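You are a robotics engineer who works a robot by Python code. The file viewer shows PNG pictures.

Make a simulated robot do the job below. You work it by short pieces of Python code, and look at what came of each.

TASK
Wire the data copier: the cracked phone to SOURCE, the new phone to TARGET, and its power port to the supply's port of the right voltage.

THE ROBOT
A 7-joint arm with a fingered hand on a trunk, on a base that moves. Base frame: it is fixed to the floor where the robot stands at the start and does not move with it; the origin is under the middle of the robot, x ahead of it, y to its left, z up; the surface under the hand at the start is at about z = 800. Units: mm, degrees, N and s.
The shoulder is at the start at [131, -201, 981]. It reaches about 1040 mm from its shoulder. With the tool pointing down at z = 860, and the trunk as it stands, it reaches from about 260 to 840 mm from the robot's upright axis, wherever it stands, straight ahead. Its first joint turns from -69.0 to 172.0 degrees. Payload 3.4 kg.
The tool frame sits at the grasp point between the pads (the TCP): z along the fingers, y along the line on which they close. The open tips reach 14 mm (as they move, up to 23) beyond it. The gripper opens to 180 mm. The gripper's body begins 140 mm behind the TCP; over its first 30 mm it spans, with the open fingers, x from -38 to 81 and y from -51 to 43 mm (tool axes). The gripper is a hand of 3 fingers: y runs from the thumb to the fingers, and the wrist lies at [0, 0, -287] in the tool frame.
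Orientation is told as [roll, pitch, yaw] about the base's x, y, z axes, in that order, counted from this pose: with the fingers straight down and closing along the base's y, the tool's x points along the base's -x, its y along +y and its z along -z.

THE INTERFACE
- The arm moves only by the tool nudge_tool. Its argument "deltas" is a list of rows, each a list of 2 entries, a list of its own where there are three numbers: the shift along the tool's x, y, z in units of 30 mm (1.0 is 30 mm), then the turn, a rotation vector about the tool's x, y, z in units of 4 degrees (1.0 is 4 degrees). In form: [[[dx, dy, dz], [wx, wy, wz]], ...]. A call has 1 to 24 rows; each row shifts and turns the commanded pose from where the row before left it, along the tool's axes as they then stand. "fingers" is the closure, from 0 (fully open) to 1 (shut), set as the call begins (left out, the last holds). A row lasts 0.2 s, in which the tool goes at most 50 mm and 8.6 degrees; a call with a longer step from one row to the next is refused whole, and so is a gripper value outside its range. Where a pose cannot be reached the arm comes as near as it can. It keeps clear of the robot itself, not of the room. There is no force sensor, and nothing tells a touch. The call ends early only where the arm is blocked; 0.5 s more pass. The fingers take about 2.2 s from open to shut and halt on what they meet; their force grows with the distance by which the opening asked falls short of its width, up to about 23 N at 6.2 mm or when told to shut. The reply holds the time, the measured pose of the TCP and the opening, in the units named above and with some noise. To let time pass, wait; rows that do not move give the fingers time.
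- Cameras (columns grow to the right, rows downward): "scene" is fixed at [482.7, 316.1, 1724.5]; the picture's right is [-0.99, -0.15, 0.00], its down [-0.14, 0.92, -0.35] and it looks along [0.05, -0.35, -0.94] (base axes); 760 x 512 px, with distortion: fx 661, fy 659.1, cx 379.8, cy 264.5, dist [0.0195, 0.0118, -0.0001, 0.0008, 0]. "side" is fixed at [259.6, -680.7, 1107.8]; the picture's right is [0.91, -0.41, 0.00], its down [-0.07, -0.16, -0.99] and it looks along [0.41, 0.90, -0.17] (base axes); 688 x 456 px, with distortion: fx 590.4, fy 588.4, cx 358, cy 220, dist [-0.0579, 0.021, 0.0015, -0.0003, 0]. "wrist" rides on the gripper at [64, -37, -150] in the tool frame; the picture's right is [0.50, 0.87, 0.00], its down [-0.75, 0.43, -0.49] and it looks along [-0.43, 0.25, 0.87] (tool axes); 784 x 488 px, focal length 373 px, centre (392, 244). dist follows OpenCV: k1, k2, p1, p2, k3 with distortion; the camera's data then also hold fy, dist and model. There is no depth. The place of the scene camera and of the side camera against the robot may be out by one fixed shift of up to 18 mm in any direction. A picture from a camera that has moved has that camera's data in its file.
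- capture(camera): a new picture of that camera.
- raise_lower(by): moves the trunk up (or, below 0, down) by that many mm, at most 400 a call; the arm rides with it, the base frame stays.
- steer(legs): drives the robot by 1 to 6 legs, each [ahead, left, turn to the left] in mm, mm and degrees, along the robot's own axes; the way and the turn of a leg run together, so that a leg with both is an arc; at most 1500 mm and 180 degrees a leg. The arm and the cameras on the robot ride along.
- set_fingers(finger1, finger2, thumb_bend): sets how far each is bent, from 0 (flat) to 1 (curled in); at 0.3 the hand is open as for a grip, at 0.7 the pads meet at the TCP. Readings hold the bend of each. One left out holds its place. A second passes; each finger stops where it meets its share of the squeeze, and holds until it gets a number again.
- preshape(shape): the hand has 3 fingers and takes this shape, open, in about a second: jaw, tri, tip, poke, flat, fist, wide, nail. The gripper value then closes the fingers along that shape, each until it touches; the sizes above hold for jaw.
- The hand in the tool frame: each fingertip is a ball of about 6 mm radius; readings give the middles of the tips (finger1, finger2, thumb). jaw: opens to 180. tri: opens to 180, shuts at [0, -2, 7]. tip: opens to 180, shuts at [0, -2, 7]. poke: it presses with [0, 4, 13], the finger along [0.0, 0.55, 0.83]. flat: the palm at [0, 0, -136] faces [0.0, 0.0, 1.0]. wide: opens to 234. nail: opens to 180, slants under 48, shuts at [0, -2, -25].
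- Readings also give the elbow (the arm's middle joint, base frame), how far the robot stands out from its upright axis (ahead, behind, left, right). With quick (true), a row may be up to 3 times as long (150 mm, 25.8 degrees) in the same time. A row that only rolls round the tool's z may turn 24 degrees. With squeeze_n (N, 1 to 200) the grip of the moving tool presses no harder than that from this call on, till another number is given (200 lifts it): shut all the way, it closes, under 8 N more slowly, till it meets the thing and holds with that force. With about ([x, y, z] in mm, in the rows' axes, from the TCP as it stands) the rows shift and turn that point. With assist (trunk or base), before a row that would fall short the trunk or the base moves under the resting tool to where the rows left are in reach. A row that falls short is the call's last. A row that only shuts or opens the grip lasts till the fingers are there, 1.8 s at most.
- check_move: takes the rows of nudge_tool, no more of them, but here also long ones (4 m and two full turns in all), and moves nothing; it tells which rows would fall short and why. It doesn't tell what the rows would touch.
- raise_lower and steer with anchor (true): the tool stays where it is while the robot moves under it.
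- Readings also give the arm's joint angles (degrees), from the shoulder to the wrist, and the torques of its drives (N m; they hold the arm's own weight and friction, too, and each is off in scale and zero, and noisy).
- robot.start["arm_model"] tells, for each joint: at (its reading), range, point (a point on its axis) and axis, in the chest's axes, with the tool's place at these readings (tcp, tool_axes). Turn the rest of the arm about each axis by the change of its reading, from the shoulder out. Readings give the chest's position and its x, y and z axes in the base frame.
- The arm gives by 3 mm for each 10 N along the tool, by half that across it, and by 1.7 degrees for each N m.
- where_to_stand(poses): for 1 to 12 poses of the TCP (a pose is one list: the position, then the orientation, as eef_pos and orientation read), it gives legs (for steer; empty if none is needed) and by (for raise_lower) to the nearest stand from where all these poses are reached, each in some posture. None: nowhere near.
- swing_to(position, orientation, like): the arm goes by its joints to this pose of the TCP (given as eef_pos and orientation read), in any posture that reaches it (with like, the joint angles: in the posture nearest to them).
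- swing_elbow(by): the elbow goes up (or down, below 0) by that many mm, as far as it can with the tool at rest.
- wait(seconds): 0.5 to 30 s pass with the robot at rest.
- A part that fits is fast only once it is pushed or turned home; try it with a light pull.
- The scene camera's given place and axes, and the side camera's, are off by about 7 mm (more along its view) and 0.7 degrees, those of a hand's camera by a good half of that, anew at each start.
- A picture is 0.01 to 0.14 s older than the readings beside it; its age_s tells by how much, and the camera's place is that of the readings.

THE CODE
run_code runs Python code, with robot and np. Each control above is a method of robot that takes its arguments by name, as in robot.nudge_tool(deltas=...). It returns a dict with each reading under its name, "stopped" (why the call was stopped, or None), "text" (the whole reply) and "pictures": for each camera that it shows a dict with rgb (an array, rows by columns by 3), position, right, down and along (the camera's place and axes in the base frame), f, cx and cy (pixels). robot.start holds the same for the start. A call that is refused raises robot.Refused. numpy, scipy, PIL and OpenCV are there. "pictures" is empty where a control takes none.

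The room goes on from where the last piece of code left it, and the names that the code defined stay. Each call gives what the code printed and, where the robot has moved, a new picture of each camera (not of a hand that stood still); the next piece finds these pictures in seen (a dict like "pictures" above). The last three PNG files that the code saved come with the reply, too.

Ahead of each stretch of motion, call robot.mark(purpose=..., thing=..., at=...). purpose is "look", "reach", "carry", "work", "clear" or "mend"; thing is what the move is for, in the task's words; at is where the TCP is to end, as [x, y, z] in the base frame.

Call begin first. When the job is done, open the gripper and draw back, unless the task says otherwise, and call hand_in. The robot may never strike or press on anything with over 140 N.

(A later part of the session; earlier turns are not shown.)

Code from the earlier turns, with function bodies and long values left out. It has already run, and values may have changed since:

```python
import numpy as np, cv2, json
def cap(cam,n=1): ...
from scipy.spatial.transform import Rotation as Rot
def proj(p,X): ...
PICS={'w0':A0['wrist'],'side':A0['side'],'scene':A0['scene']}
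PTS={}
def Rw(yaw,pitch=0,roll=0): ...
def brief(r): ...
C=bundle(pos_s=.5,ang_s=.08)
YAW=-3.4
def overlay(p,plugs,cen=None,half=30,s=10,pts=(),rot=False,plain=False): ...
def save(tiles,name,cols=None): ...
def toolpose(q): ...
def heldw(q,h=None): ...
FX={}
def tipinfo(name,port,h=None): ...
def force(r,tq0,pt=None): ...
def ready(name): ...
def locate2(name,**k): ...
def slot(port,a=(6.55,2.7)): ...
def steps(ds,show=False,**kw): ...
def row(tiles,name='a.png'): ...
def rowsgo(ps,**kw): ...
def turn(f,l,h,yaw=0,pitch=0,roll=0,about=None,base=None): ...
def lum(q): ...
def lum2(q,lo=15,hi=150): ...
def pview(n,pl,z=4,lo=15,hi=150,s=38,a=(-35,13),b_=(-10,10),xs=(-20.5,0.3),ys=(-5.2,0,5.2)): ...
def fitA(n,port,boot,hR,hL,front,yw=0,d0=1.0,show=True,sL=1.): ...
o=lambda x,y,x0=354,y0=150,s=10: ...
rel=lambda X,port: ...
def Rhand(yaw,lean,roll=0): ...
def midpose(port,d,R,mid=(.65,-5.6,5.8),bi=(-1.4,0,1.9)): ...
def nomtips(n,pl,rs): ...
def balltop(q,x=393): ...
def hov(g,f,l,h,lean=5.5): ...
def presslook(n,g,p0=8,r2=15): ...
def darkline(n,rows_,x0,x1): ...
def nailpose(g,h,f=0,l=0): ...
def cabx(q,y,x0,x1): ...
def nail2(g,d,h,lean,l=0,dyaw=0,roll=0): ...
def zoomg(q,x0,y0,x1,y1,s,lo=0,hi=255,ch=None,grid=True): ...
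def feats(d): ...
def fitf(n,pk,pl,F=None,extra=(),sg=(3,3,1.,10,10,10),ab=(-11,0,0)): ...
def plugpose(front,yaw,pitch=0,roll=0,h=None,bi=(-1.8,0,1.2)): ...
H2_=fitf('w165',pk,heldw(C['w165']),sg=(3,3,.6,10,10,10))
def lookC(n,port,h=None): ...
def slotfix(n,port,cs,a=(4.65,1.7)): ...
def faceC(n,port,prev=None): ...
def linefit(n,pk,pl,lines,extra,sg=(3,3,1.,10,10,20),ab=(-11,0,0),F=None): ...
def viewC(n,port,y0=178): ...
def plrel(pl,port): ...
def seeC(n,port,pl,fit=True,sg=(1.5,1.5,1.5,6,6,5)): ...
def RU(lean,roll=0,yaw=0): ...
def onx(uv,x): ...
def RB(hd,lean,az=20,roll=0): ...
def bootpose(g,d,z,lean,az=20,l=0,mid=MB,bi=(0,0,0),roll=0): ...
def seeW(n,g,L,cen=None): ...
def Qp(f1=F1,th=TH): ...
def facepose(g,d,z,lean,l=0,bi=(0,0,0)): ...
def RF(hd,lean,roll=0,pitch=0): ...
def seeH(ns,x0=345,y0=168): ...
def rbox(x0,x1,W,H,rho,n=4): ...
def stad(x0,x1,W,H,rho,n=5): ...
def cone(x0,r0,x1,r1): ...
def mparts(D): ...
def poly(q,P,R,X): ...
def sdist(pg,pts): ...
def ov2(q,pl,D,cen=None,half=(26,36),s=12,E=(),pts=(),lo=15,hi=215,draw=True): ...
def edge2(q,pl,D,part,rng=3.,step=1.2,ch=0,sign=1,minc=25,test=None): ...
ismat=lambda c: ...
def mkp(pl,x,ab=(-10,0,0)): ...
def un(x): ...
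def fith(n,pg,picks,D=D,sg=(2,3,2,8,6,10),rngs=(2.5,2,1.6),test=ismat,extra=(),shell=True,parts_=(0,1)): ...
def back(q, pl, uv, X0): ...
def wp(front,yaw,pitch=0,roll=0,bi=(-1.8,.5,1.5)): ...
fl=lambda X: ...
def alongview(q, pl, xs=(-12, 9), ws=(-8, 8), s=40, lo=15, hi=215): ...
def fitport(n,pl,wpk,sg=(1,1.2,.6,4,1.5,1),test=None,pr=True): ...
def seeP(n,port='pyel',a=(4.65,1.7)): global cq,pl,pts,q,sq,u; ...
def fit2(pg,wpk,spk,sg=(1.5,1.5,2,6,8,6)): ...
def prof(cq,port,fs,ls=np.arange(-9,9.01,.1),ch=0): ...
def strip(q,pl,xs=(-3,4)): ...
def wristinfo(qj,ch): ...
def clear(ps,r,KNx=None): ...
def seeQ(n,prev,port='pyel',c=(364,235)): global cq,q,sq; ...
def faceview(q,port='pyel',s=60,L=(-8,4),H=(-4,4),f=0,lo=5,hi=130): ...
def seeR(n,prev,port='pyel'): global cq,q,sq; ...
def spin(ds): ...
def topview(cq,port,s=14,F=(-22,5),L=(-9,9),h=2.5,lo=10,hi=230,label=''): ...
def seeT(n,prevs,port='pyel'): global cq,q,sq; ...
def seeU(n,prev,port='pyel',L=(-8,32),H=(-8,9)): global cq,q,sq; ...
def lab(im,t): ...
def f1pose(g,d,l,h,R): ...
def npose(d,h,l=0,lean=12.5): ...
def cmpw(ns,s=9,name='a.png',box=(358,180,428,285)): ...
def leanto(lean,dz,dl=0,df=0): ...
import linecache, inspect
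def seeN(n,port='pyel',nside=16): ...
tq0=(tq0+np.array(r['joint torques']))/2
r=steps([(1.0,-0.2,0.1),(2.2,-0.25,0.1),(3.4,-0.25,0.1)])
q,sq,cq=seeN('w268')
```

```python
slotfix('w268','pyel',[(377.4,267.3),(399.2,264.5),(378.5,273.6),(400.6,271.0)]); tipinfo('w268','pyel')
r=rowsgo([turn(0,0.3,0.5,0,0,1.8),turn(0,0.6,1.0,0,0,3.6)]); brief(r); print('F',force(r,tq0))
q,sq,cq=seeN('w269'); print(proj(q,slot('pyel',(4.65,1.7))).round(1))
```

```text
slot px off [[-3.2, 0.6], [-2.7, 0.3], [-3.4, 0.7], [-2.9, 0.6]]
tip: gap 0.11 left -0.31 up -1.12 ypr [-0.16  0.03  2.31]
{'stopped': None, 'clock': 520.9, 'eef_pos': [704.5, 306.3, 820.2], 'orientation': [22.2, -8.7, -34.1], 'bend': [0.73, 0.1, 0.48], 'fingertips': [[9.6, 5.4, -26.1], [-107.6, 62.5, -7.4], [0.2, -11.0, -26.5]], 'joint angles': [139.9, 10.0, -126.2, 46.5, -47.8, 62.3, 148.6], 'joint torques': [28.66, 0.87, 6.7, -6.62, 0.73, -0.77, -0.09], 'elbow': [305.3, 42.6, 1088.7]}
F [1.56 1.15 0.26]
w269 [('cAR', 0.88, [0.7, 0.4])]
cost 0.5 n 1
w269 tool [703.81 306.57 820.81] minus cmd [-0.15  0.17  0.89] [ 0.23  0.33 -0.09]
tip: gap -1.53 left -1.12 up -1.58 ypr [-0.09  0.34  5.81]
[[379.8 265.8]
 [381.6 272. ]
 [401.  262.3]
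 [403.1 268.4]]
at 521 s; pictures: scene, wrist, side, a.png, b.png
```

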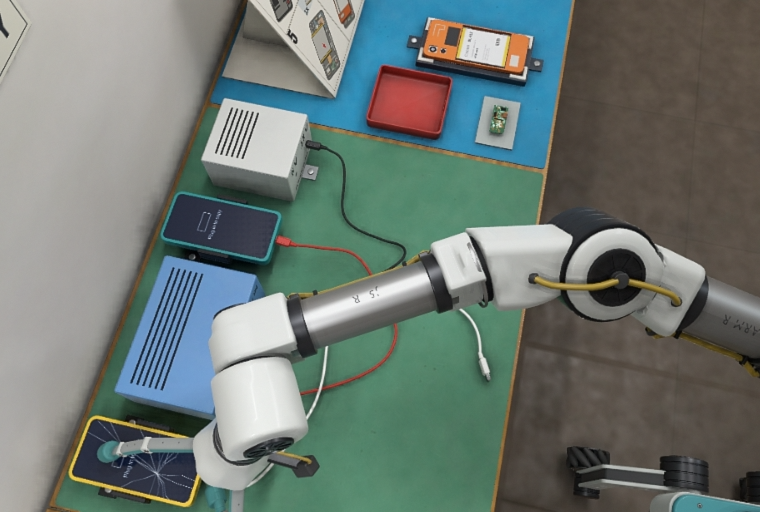

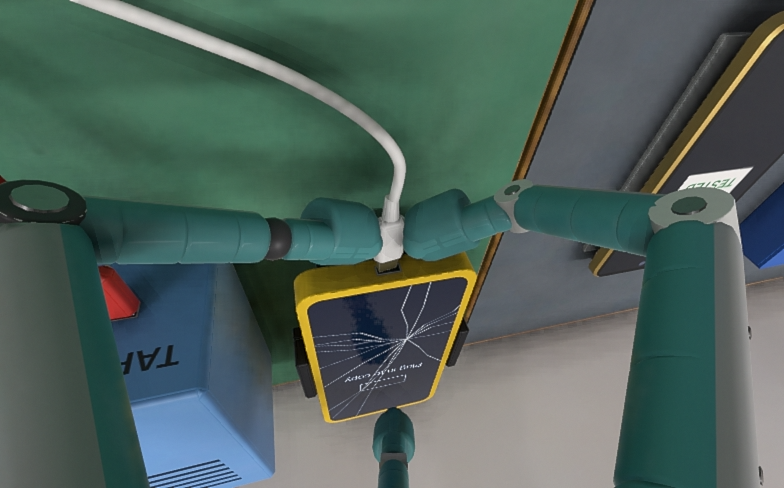

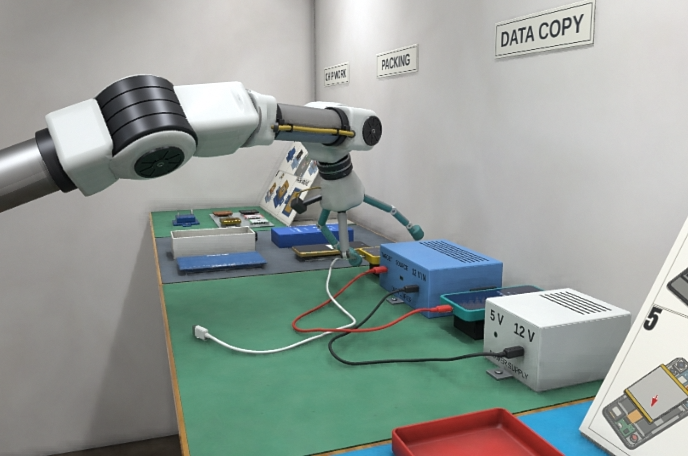

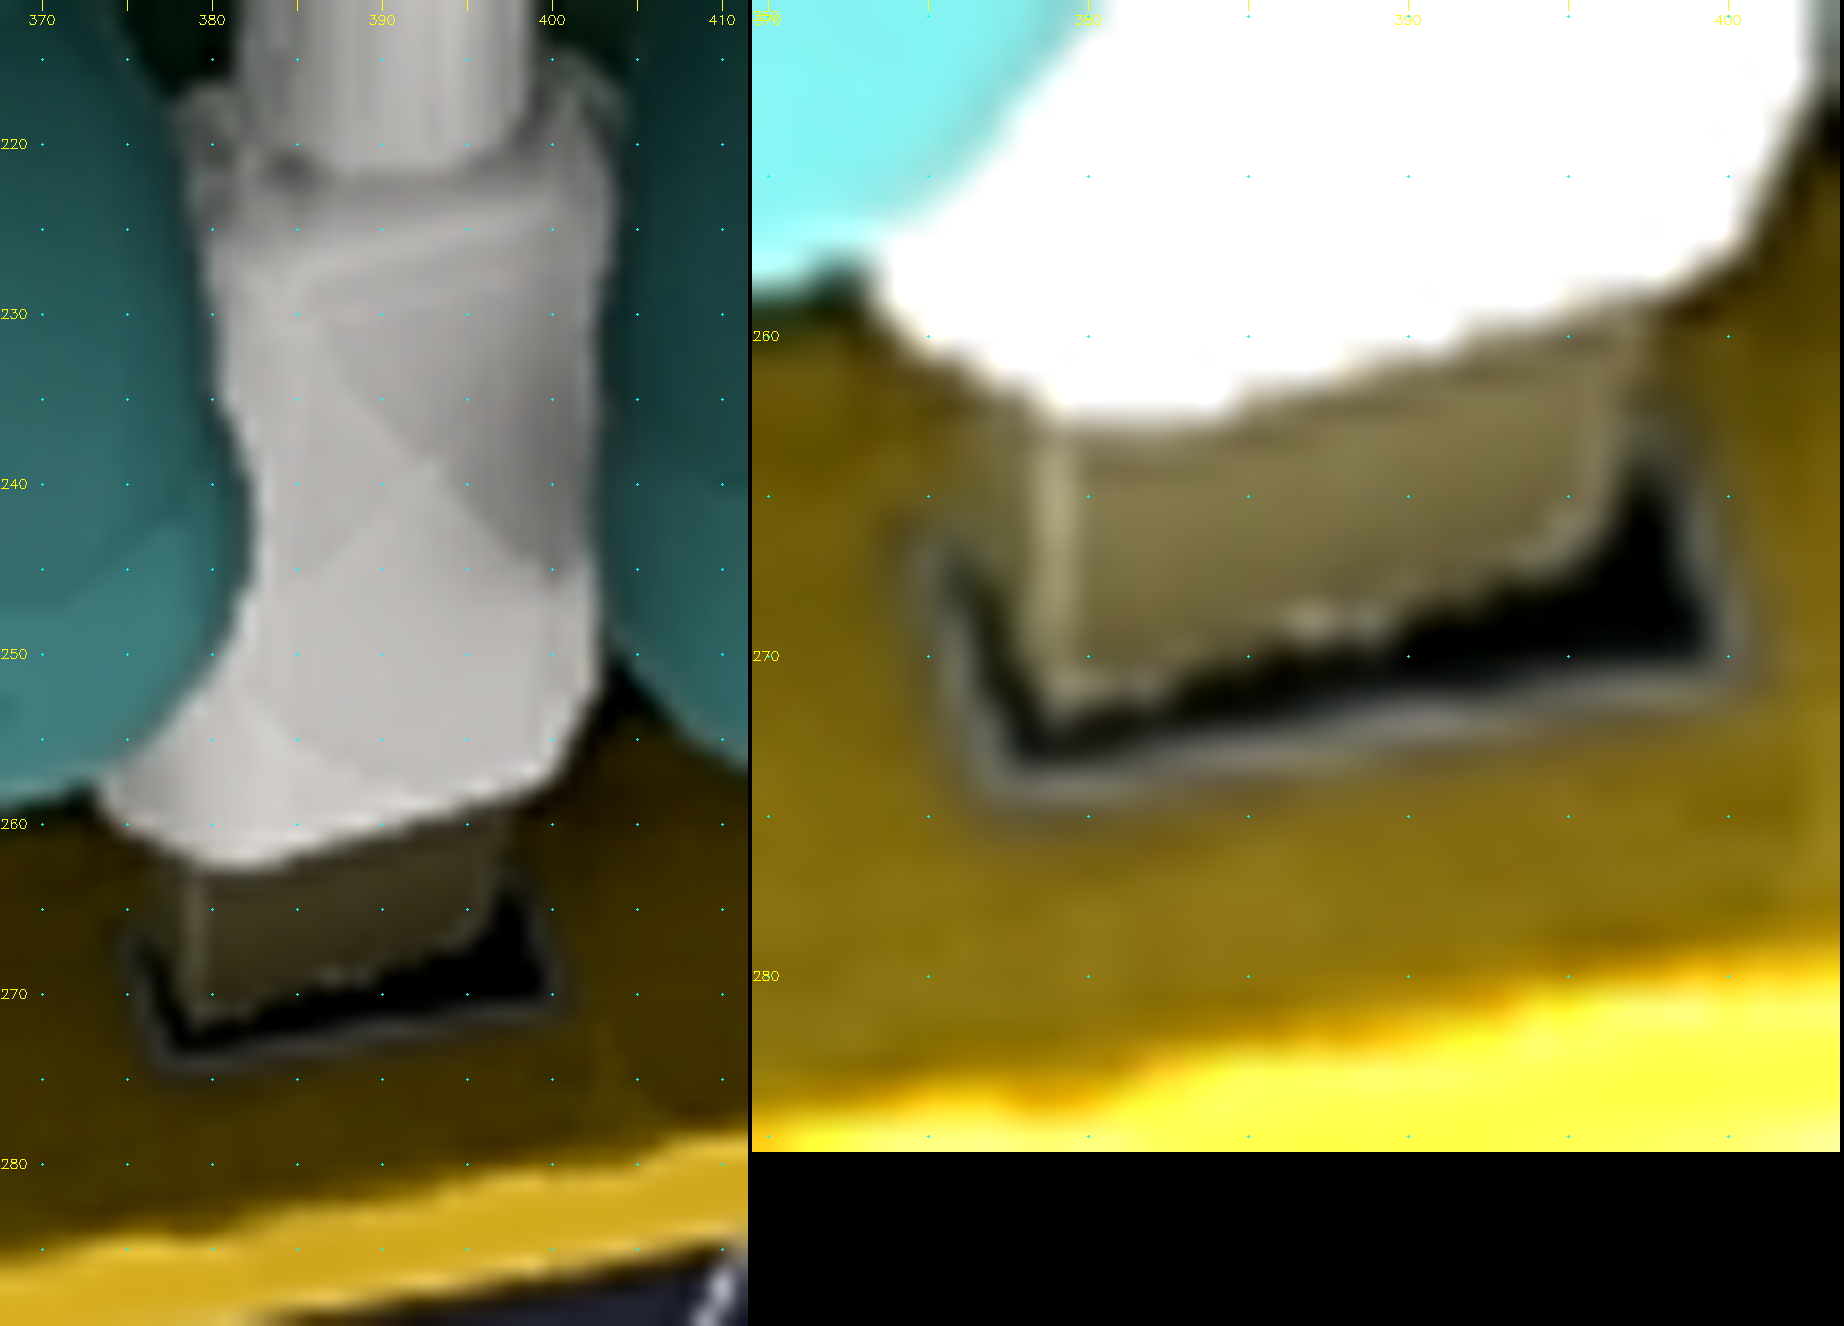

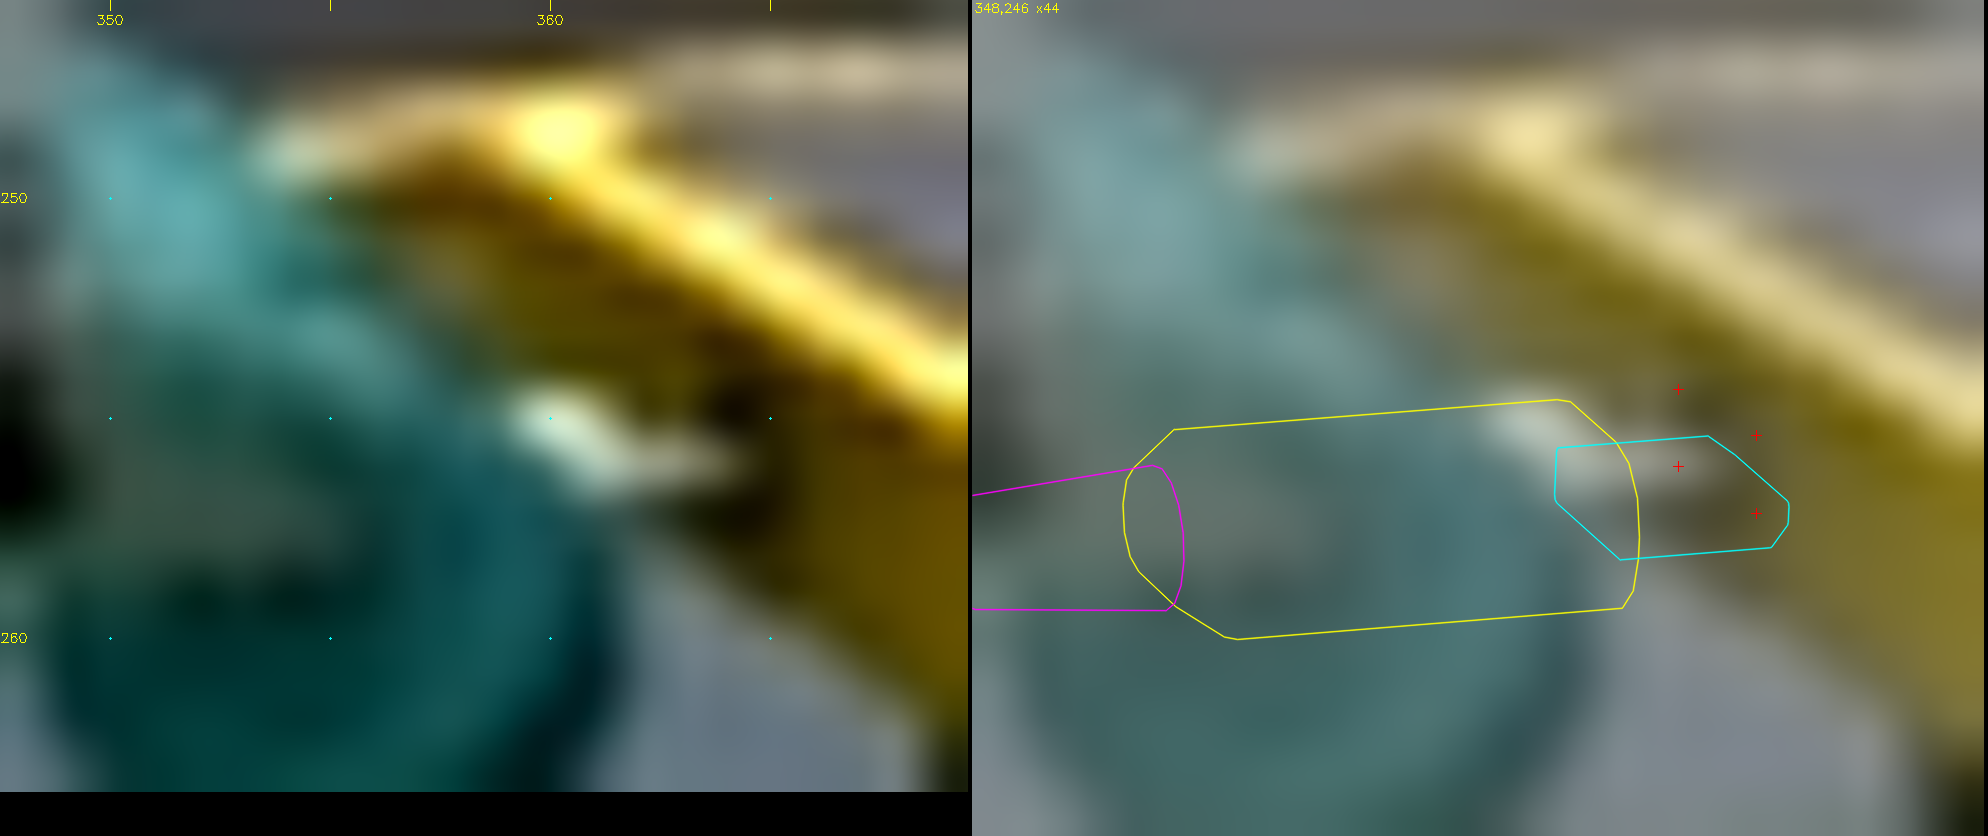

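```python
slotfix('w269','pyel',[(375.6,266.9),(397.6,263.5),(377.6,273.4),(399.5,270.0)])
pk={'rR':(385.0,230.6),'rL':(401.5,226.8),'fR':(381.9,262.5),'fL':(399.0,257.7),'sR':(379.0,271.6),'sL':(395.1,267.0),'ro':(391.2,221.7)}
H3=fitf('w269',pk,heldw(C['w269']),sg=(2,2,.6,10,10,15)); tipinfo('w269','pyel',H3)
pl=heldw(C['w269'],H3); pts=slot('pyel',(4.65,1.7))
row([zoomg(q,368,190,412,285,12,15,240),overlay(q,[pl],cen=(390,237),half=(22,47),s=12,pts=pts),overlay(sq,[pl],cen=(359,255),half=(11,9),s=36,pts=pts)])
```

```text
slot px off [[-4.2, 1.1], [-3.4, 1.2], [-4.0, 1.4], [-3.6, 1.6]]
dx [ -0.96  -0.82   0.18   0.08  -4.17 -12.78] sd [0.66 0.16 0.58 0.36 0.46 1.25] res [-5.1  0.4 -0.3 -0.5  1.3 -2.1 -0.4 -0.1  0.4 -0.2 -0.6  1.4  3.5  0.5]
P [702.32 301.21 840.01] ypr [-3.83 -3.82 -6.95]
tips in plug [[-13.0, 8.9, 7.3], [-12.3, -8.8, 0.7]]
tip: gap -0.07 left -0.43 up -0.12 ypr [-0.43 -3.82 -6.95]
at 521 s; pictures: a.png
```

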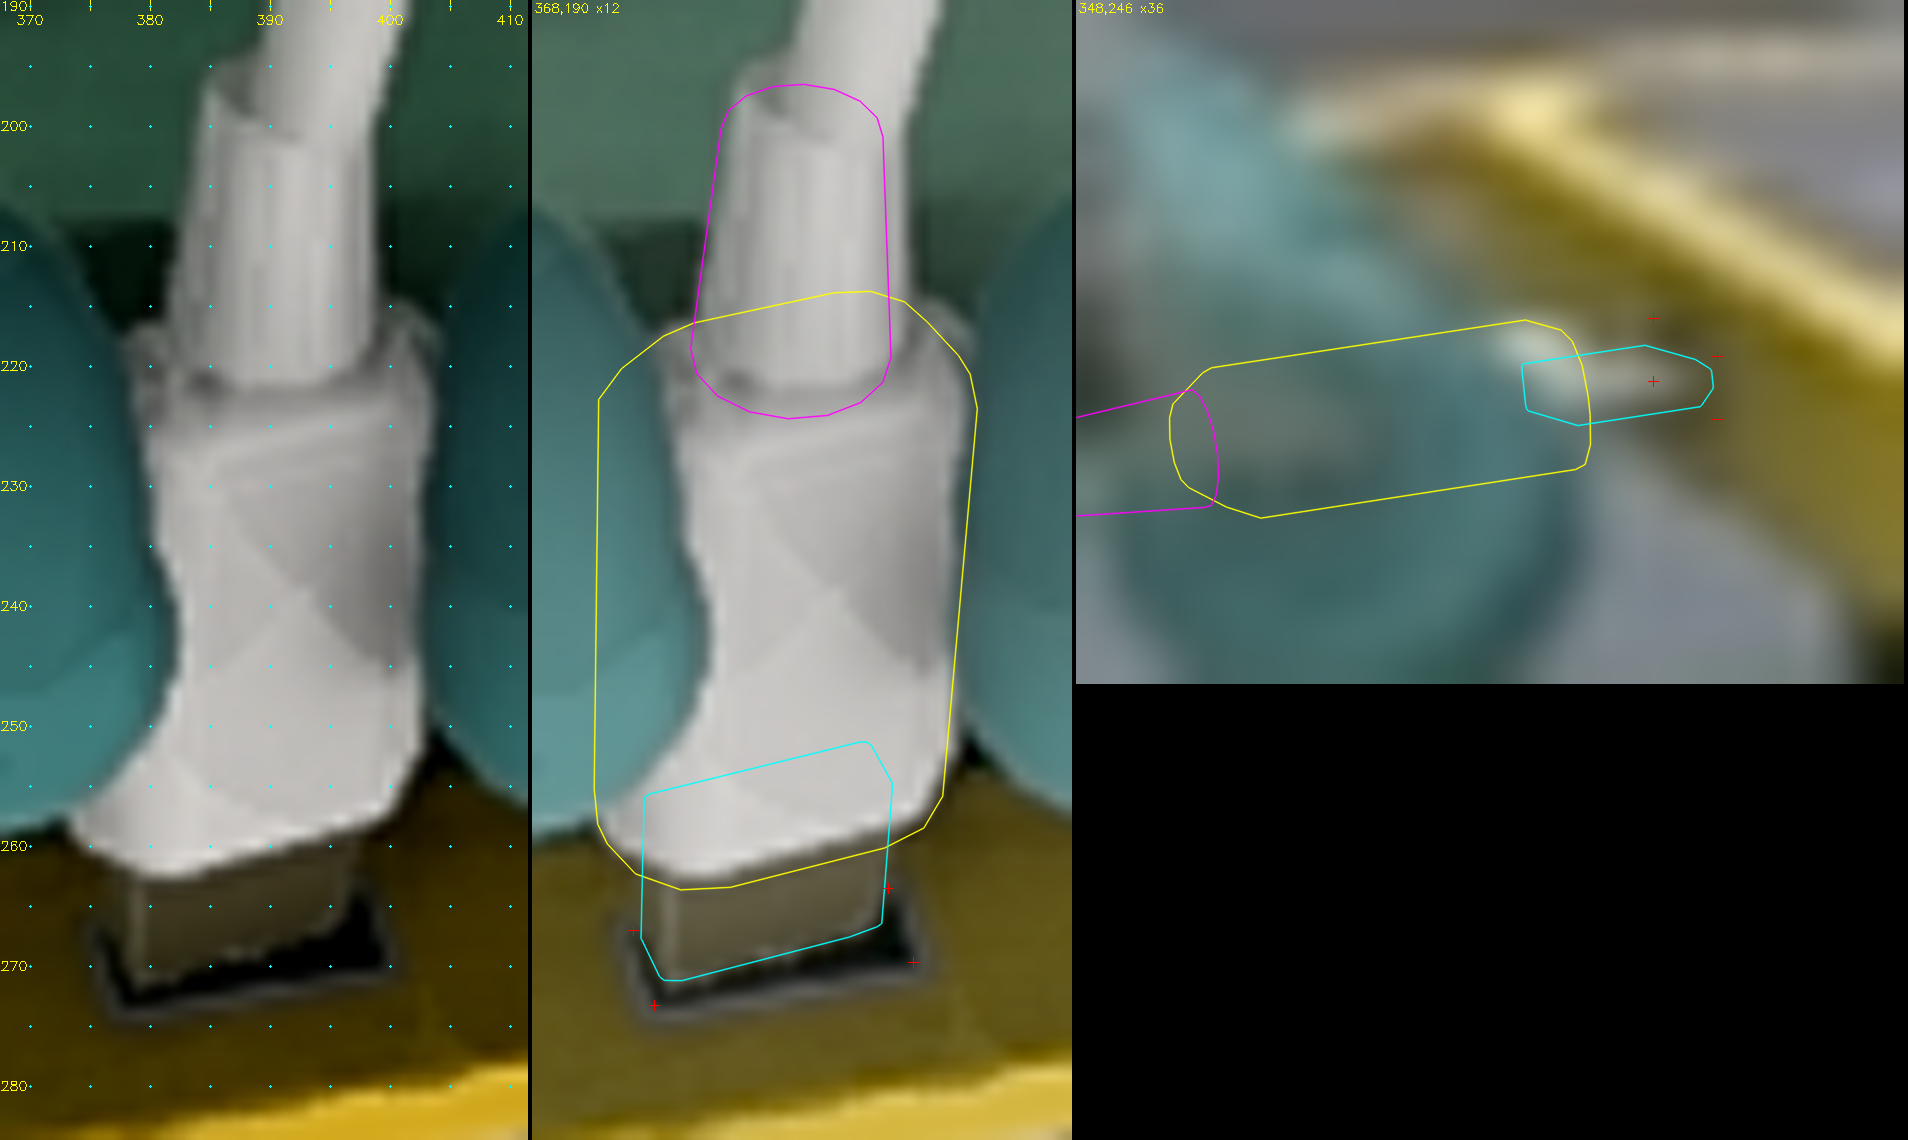

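```python
HELD=H3
r=rowsgo([turn(-0.4,0.1,0.8,0,0,2.0),turn(-0.7,0.2,1.4,0,0,4.2),turn(-0.7,0.2,1.6,0,0,6.2)]); brief(r); print('F',force(r,tq0))
q,sq,cq=seeN('w270'); print(proj(q,slot('pyel',(4.65,1.7))).round(1))
row([topview(cq,'pyel',s=22,F=(-40,5),L=(-12,12))],'c.png')
```

```text
{'stopped': None, 'clock': 522.1, 'eef_pos': [703.2, 308.2, 824.4], 'orientation': [27.7, -5.6, -34.9], 'bend': [0.73, 0.1, 0.48], 'fingertips': [[9.6, 5.4, -26.1], [-107.6, 62.5, -7.4], [0.2, -11.0, -26.5]], 'joint angles': [139.0, 14.3, -123.5, 50.5, -46.5, 58.0, 148.5], 'joint torques': [28.54, -0.8, 7.61, -6.28, 0.92, -0.52, -0.1], 'elbow': [300.2, 13.7, 1083.8]}
F [0.36 1.61 0.41]
w270 [('cAR', 0.88, [-0.5, -0.4])]
cost 0.4 n 1
w270 tool [702.36 309.03 824.03] minus cmd [-1.05  0.3   1.64] [ 0.3   0.12 -0.16]
tip: gap 1.16 left -1.82 up 2.24 ypr [-0.95 -3.96 -0.65]
[[377.1 264.9]
 [379.7 270.9]
 [397.3 259.7]
 [400.2 265.5]]
at 522 s; pictures: scene, wrist, side, a.png, b.png, c.png
```

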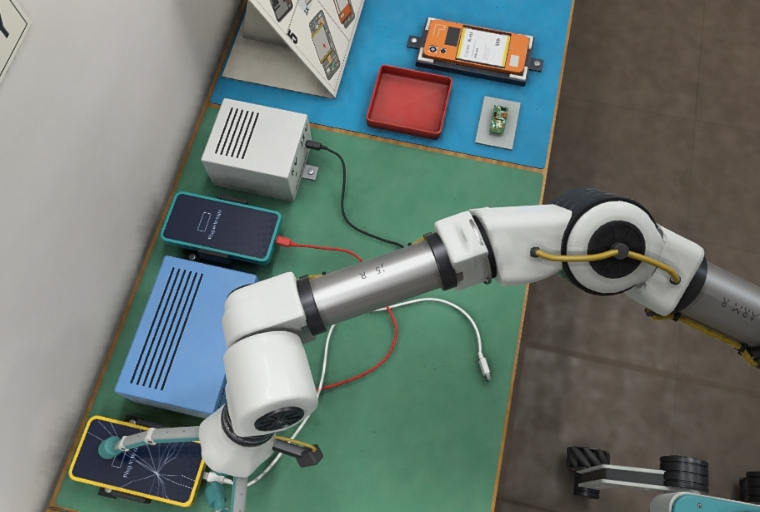

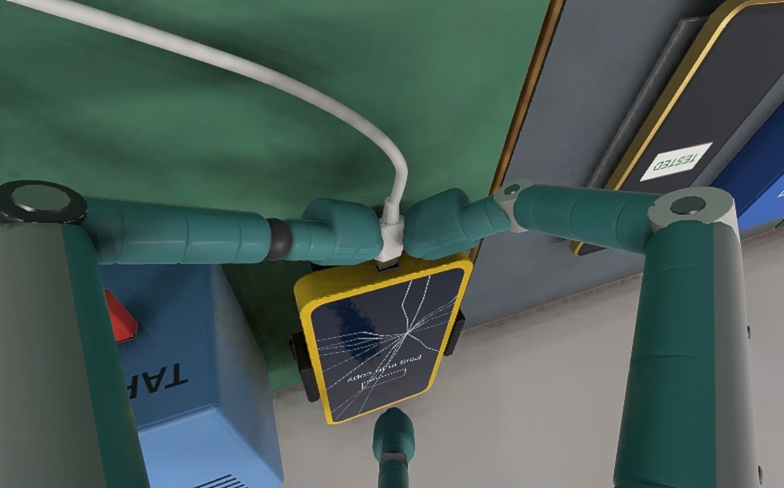

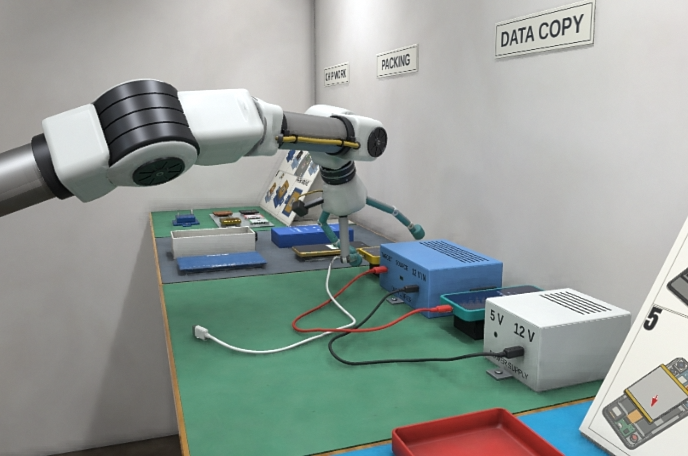

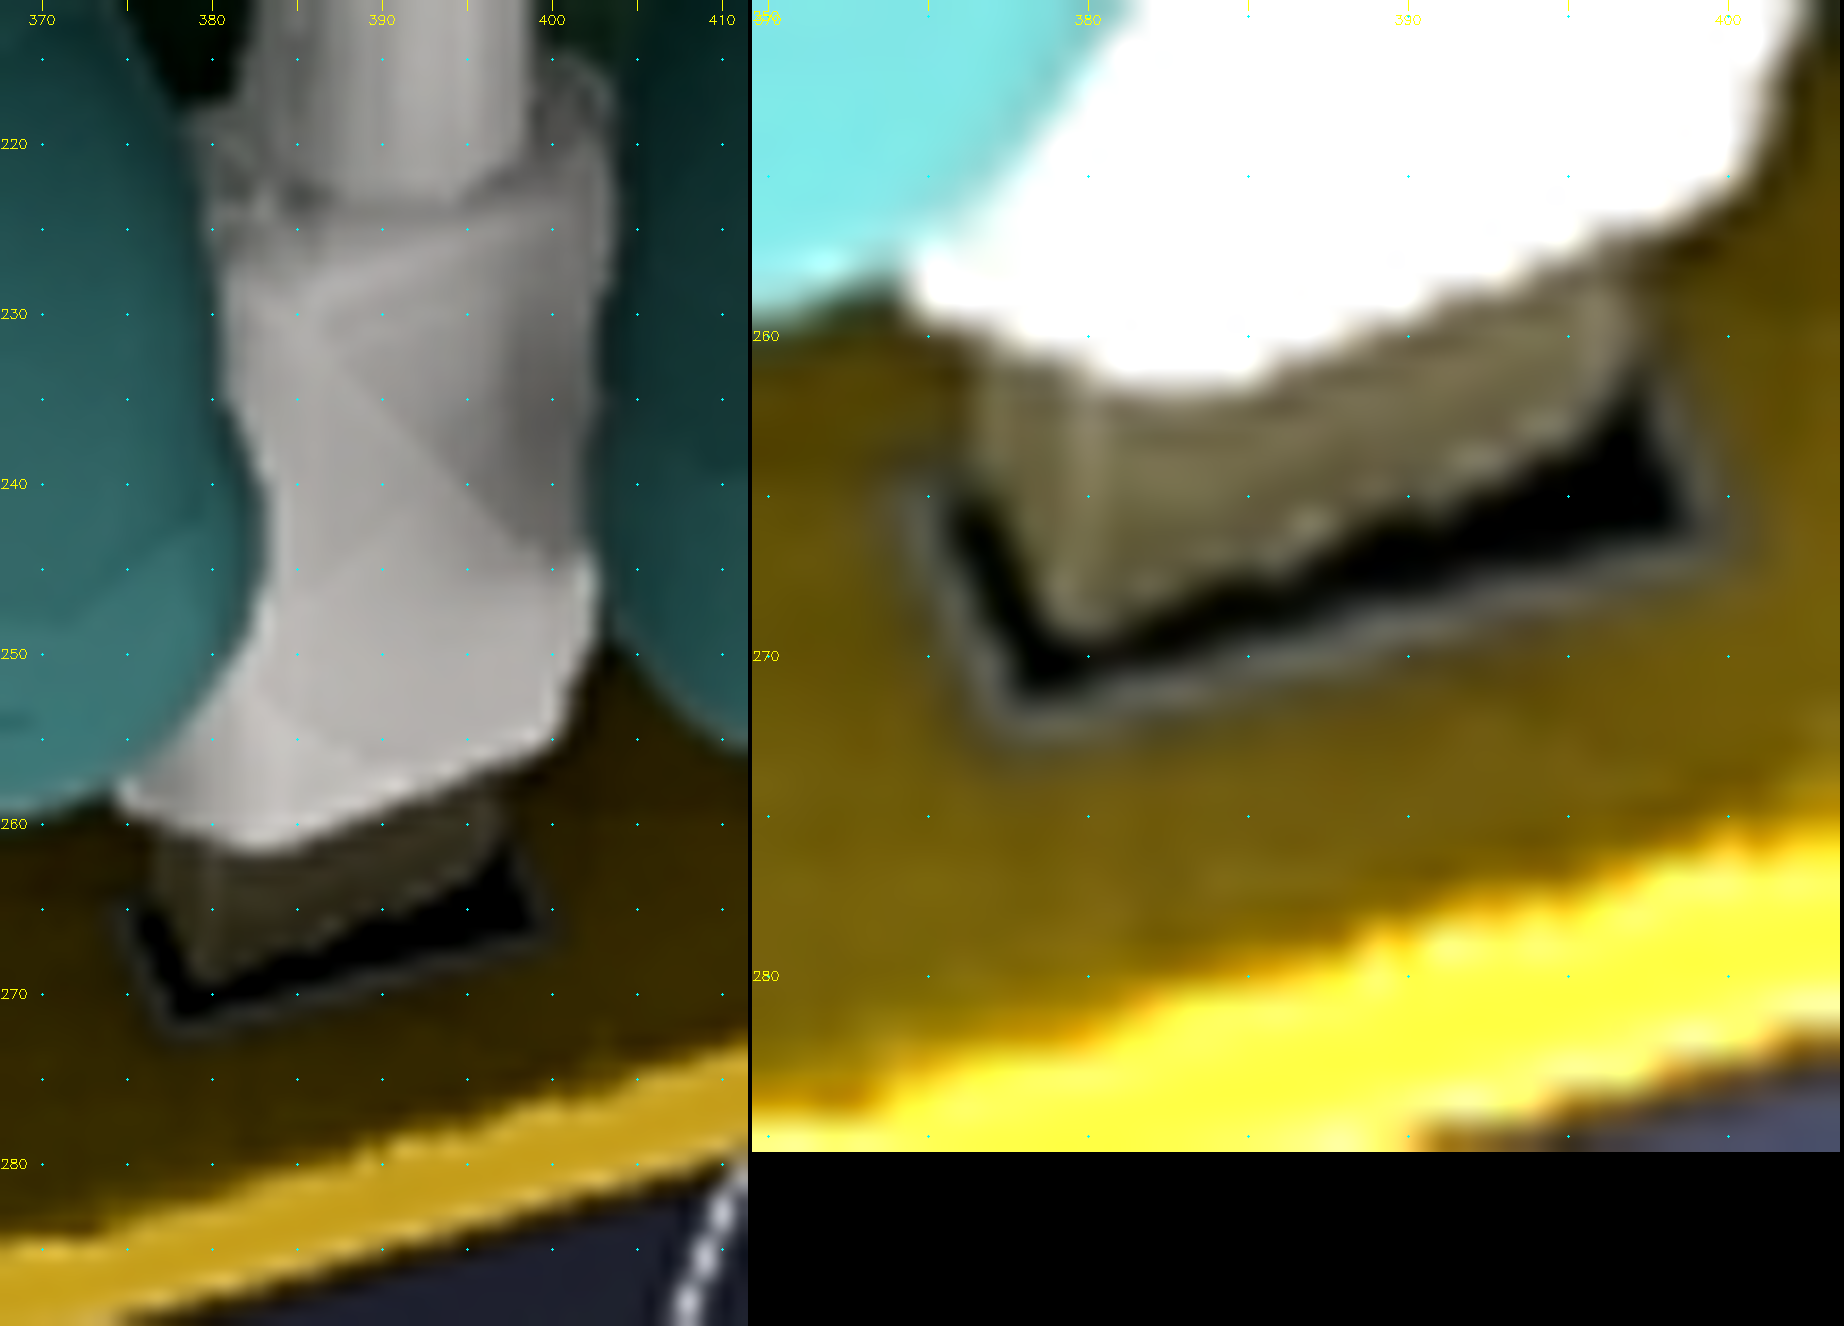

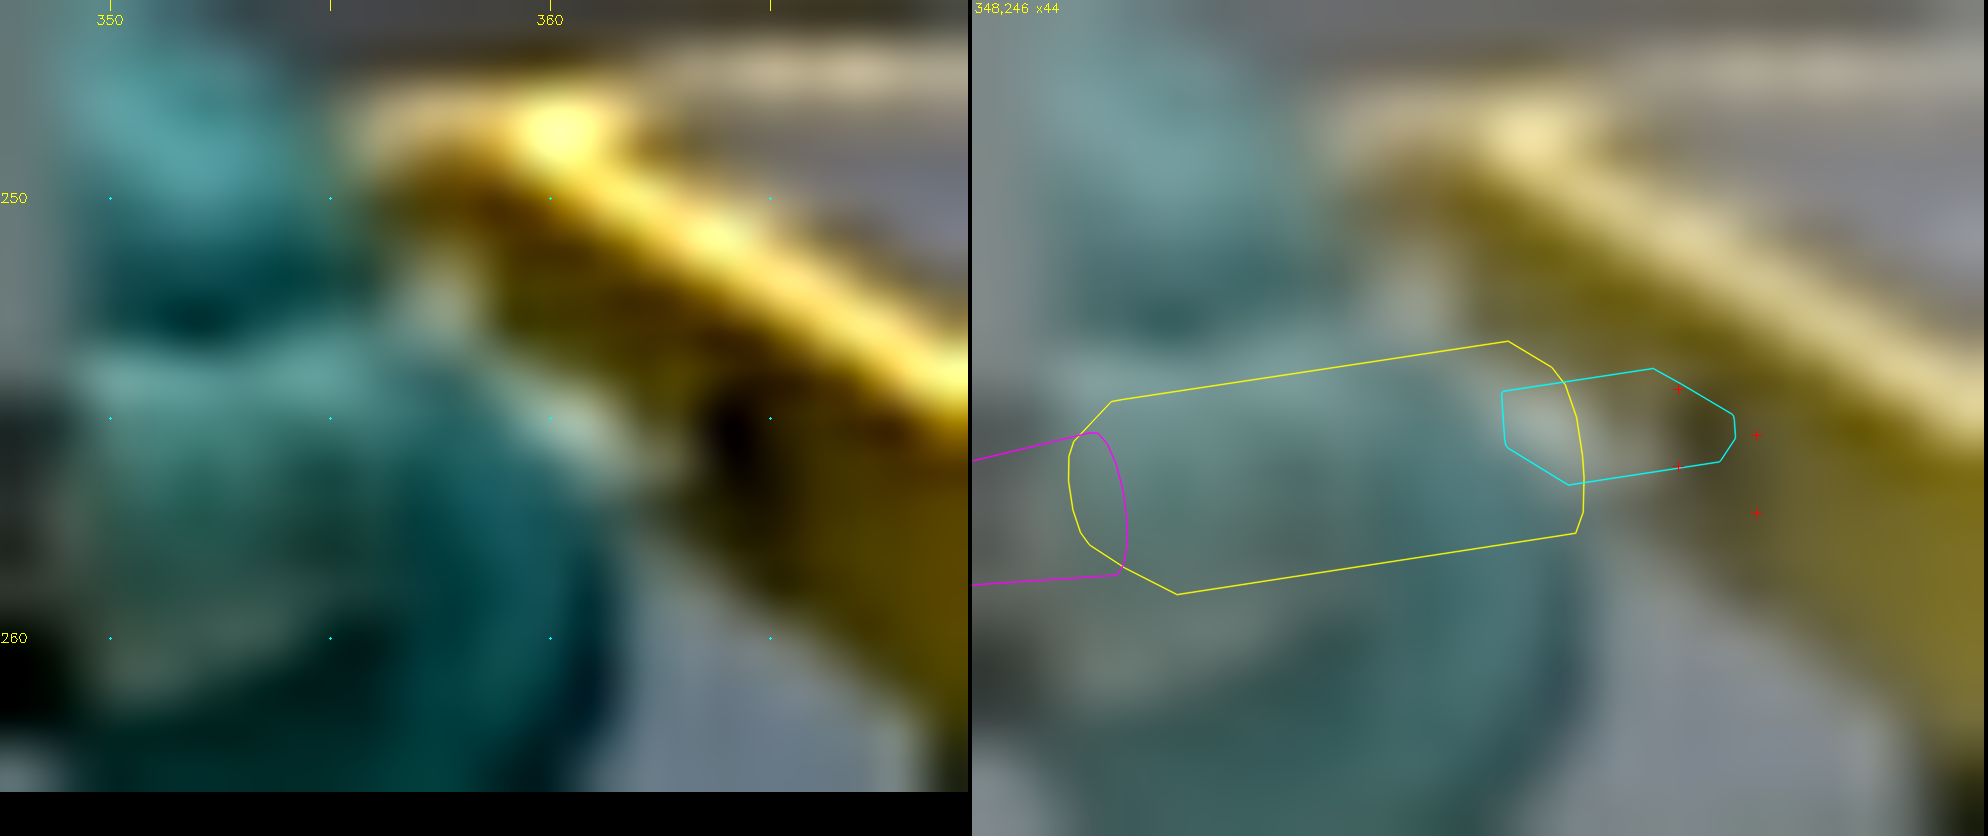

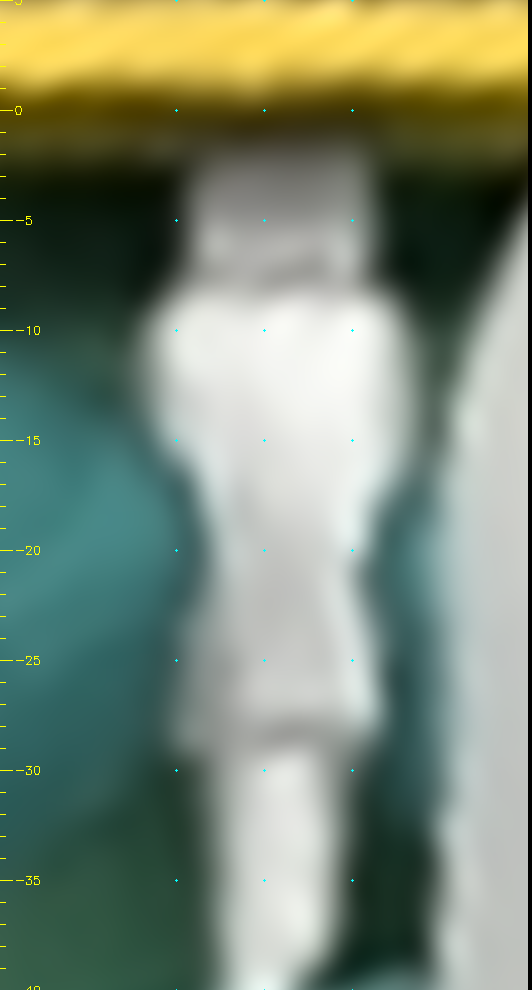

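```python
save([lab(zoomg(C[n],364,205,418,287,7,10,170,grid=False),n) for n in ['w%d'%i for i in range(166,181)] if n in C],'a.png',5)
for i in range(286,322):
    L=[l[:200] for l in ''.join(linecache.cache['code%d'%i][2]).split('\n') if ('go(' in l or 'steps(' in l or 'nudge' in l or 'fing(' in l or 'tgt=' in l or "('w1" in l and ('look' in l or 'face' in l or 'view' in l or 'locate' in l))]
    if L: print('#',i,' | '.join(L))
for i in range(166,181):
    n='w%d'%i
    if n in C:
        P,R=toolpose(C[n]); h=H2_; d=P+R@h[0]+R@h[1][:,0]*7.8-PTS['pteal']
        print(n,(Rw(YAW).T@d).round(1),Rot.from_matrix(Rw(YAW).T@R@h[1]).as_euler('ZYX',degrees=True).round(1),PICS[n]['tips'][[0,2]].tolist())
```

```text
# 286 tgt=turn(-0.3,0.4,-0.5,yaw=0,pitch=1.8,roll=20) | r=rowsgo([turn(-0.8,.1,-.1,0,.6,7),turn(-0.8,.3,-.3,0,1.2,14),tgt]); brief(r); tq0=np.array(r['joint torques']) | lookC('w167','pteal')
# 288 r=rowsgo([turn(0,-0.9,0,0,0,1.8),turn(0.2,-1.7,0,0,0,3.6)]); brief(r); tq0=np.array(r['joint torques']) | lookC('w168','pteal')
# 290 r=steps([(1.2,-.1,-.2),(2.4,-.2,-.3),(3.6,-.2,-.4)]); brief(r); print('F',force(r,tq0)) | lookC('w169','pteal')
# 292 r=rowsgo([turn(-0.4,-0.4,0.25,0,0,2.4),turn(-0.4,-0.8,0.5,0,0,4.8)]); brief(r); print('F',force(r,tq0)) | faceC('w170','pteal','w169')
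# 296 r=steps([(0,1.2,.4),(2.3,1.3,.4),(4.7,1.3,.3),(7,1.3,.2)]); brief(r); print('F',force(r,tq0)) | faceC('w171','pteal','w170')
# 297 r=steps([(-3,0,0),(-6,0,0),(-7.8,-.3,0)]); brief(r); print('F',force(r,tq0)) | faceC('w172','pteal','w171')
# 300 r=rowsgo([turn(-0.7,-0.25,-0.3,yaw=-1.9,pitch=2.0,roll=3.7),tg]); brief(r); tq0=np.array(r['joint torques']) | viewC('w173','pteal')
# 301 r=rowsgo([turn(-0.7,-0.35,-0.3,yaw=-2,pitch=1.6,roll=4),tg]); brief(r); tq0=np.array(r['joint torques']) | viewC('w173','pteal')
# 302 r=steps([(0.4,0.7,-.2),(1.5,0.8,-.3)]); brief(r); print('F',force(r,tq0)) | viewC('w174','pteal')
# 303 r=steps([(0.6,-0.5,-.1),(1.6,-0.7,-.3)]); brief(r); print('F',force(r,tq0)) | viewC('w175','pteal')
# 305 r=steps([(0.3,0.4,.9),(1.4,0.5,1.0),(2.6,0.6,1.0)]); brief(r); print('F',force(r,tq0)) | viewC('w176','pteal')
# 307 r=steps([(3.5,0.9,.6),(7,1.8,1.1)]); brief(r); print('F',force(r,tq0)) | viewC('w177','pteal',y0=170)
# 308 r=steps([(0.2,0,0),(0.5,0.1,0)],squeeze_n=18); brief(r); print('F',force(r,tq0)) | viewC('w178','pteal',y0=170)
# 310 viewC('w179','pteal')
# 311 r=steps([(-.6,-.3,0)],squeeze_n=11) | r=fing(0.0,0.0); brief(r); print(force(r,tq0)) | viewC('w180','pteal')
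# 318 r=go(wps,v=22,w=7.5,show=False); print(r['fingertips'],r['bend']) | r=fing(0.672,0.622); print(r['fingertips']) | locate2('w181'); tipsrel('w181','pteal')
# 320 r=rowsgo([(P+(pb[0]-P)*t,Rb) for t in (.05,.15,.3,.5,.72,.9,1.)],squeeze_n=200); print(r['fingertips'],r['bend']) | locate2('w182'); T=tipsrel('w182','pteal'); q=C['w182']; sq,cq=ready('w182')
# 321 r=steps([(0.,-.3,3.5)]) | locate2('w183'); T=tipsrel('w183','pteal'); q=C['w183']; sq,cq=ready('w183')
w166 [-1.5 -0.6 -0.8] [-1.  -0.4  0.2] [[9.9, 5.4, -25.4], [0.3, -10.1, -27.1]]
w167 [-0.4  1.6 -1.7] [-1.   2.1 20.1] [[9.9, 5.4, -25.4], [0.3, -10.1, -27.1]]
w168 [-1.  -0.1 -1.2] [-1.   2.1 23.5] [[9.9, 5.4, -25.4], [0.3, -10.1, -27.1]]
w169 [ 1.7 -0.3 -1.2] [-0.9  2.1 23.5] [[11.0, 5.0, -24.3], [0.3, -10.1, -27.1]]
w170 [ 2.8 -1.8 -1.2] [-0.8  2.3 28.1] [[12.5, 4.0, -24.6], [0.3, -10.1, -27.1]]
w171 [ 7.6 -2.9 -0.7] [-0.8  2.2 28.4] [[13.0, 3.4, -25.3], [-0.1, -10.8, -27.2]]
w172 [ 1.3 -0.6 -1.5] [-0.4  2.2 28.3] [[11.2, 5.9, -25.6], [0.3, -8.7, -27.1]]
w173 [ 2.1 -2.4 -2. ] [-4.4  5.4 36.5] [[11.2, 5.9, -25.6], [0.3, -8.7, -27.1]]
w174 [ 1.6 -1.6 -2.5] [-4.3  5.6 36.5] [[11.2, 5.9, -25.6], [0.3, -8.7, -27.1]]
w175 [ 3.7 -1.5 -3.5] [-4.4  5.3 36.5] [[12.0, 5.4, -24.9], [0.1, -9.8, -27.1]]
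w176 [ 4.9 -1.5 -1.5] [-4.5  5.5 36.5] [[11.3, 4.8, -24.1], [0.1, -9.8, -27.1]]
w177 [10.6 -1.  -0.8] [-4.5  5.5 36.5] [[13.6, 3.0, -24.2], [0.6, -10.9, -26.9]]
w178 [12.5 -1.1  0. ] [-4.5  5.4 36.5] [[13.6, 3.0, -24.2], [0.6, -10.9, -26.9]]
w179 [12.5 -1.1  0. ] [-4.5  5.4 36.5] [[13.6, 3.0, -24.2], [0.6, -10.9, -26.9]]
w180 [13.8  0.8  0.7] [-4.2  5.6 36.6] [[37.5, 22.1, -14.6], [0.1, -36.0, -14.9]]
at 522 s; pictures: a.png
```

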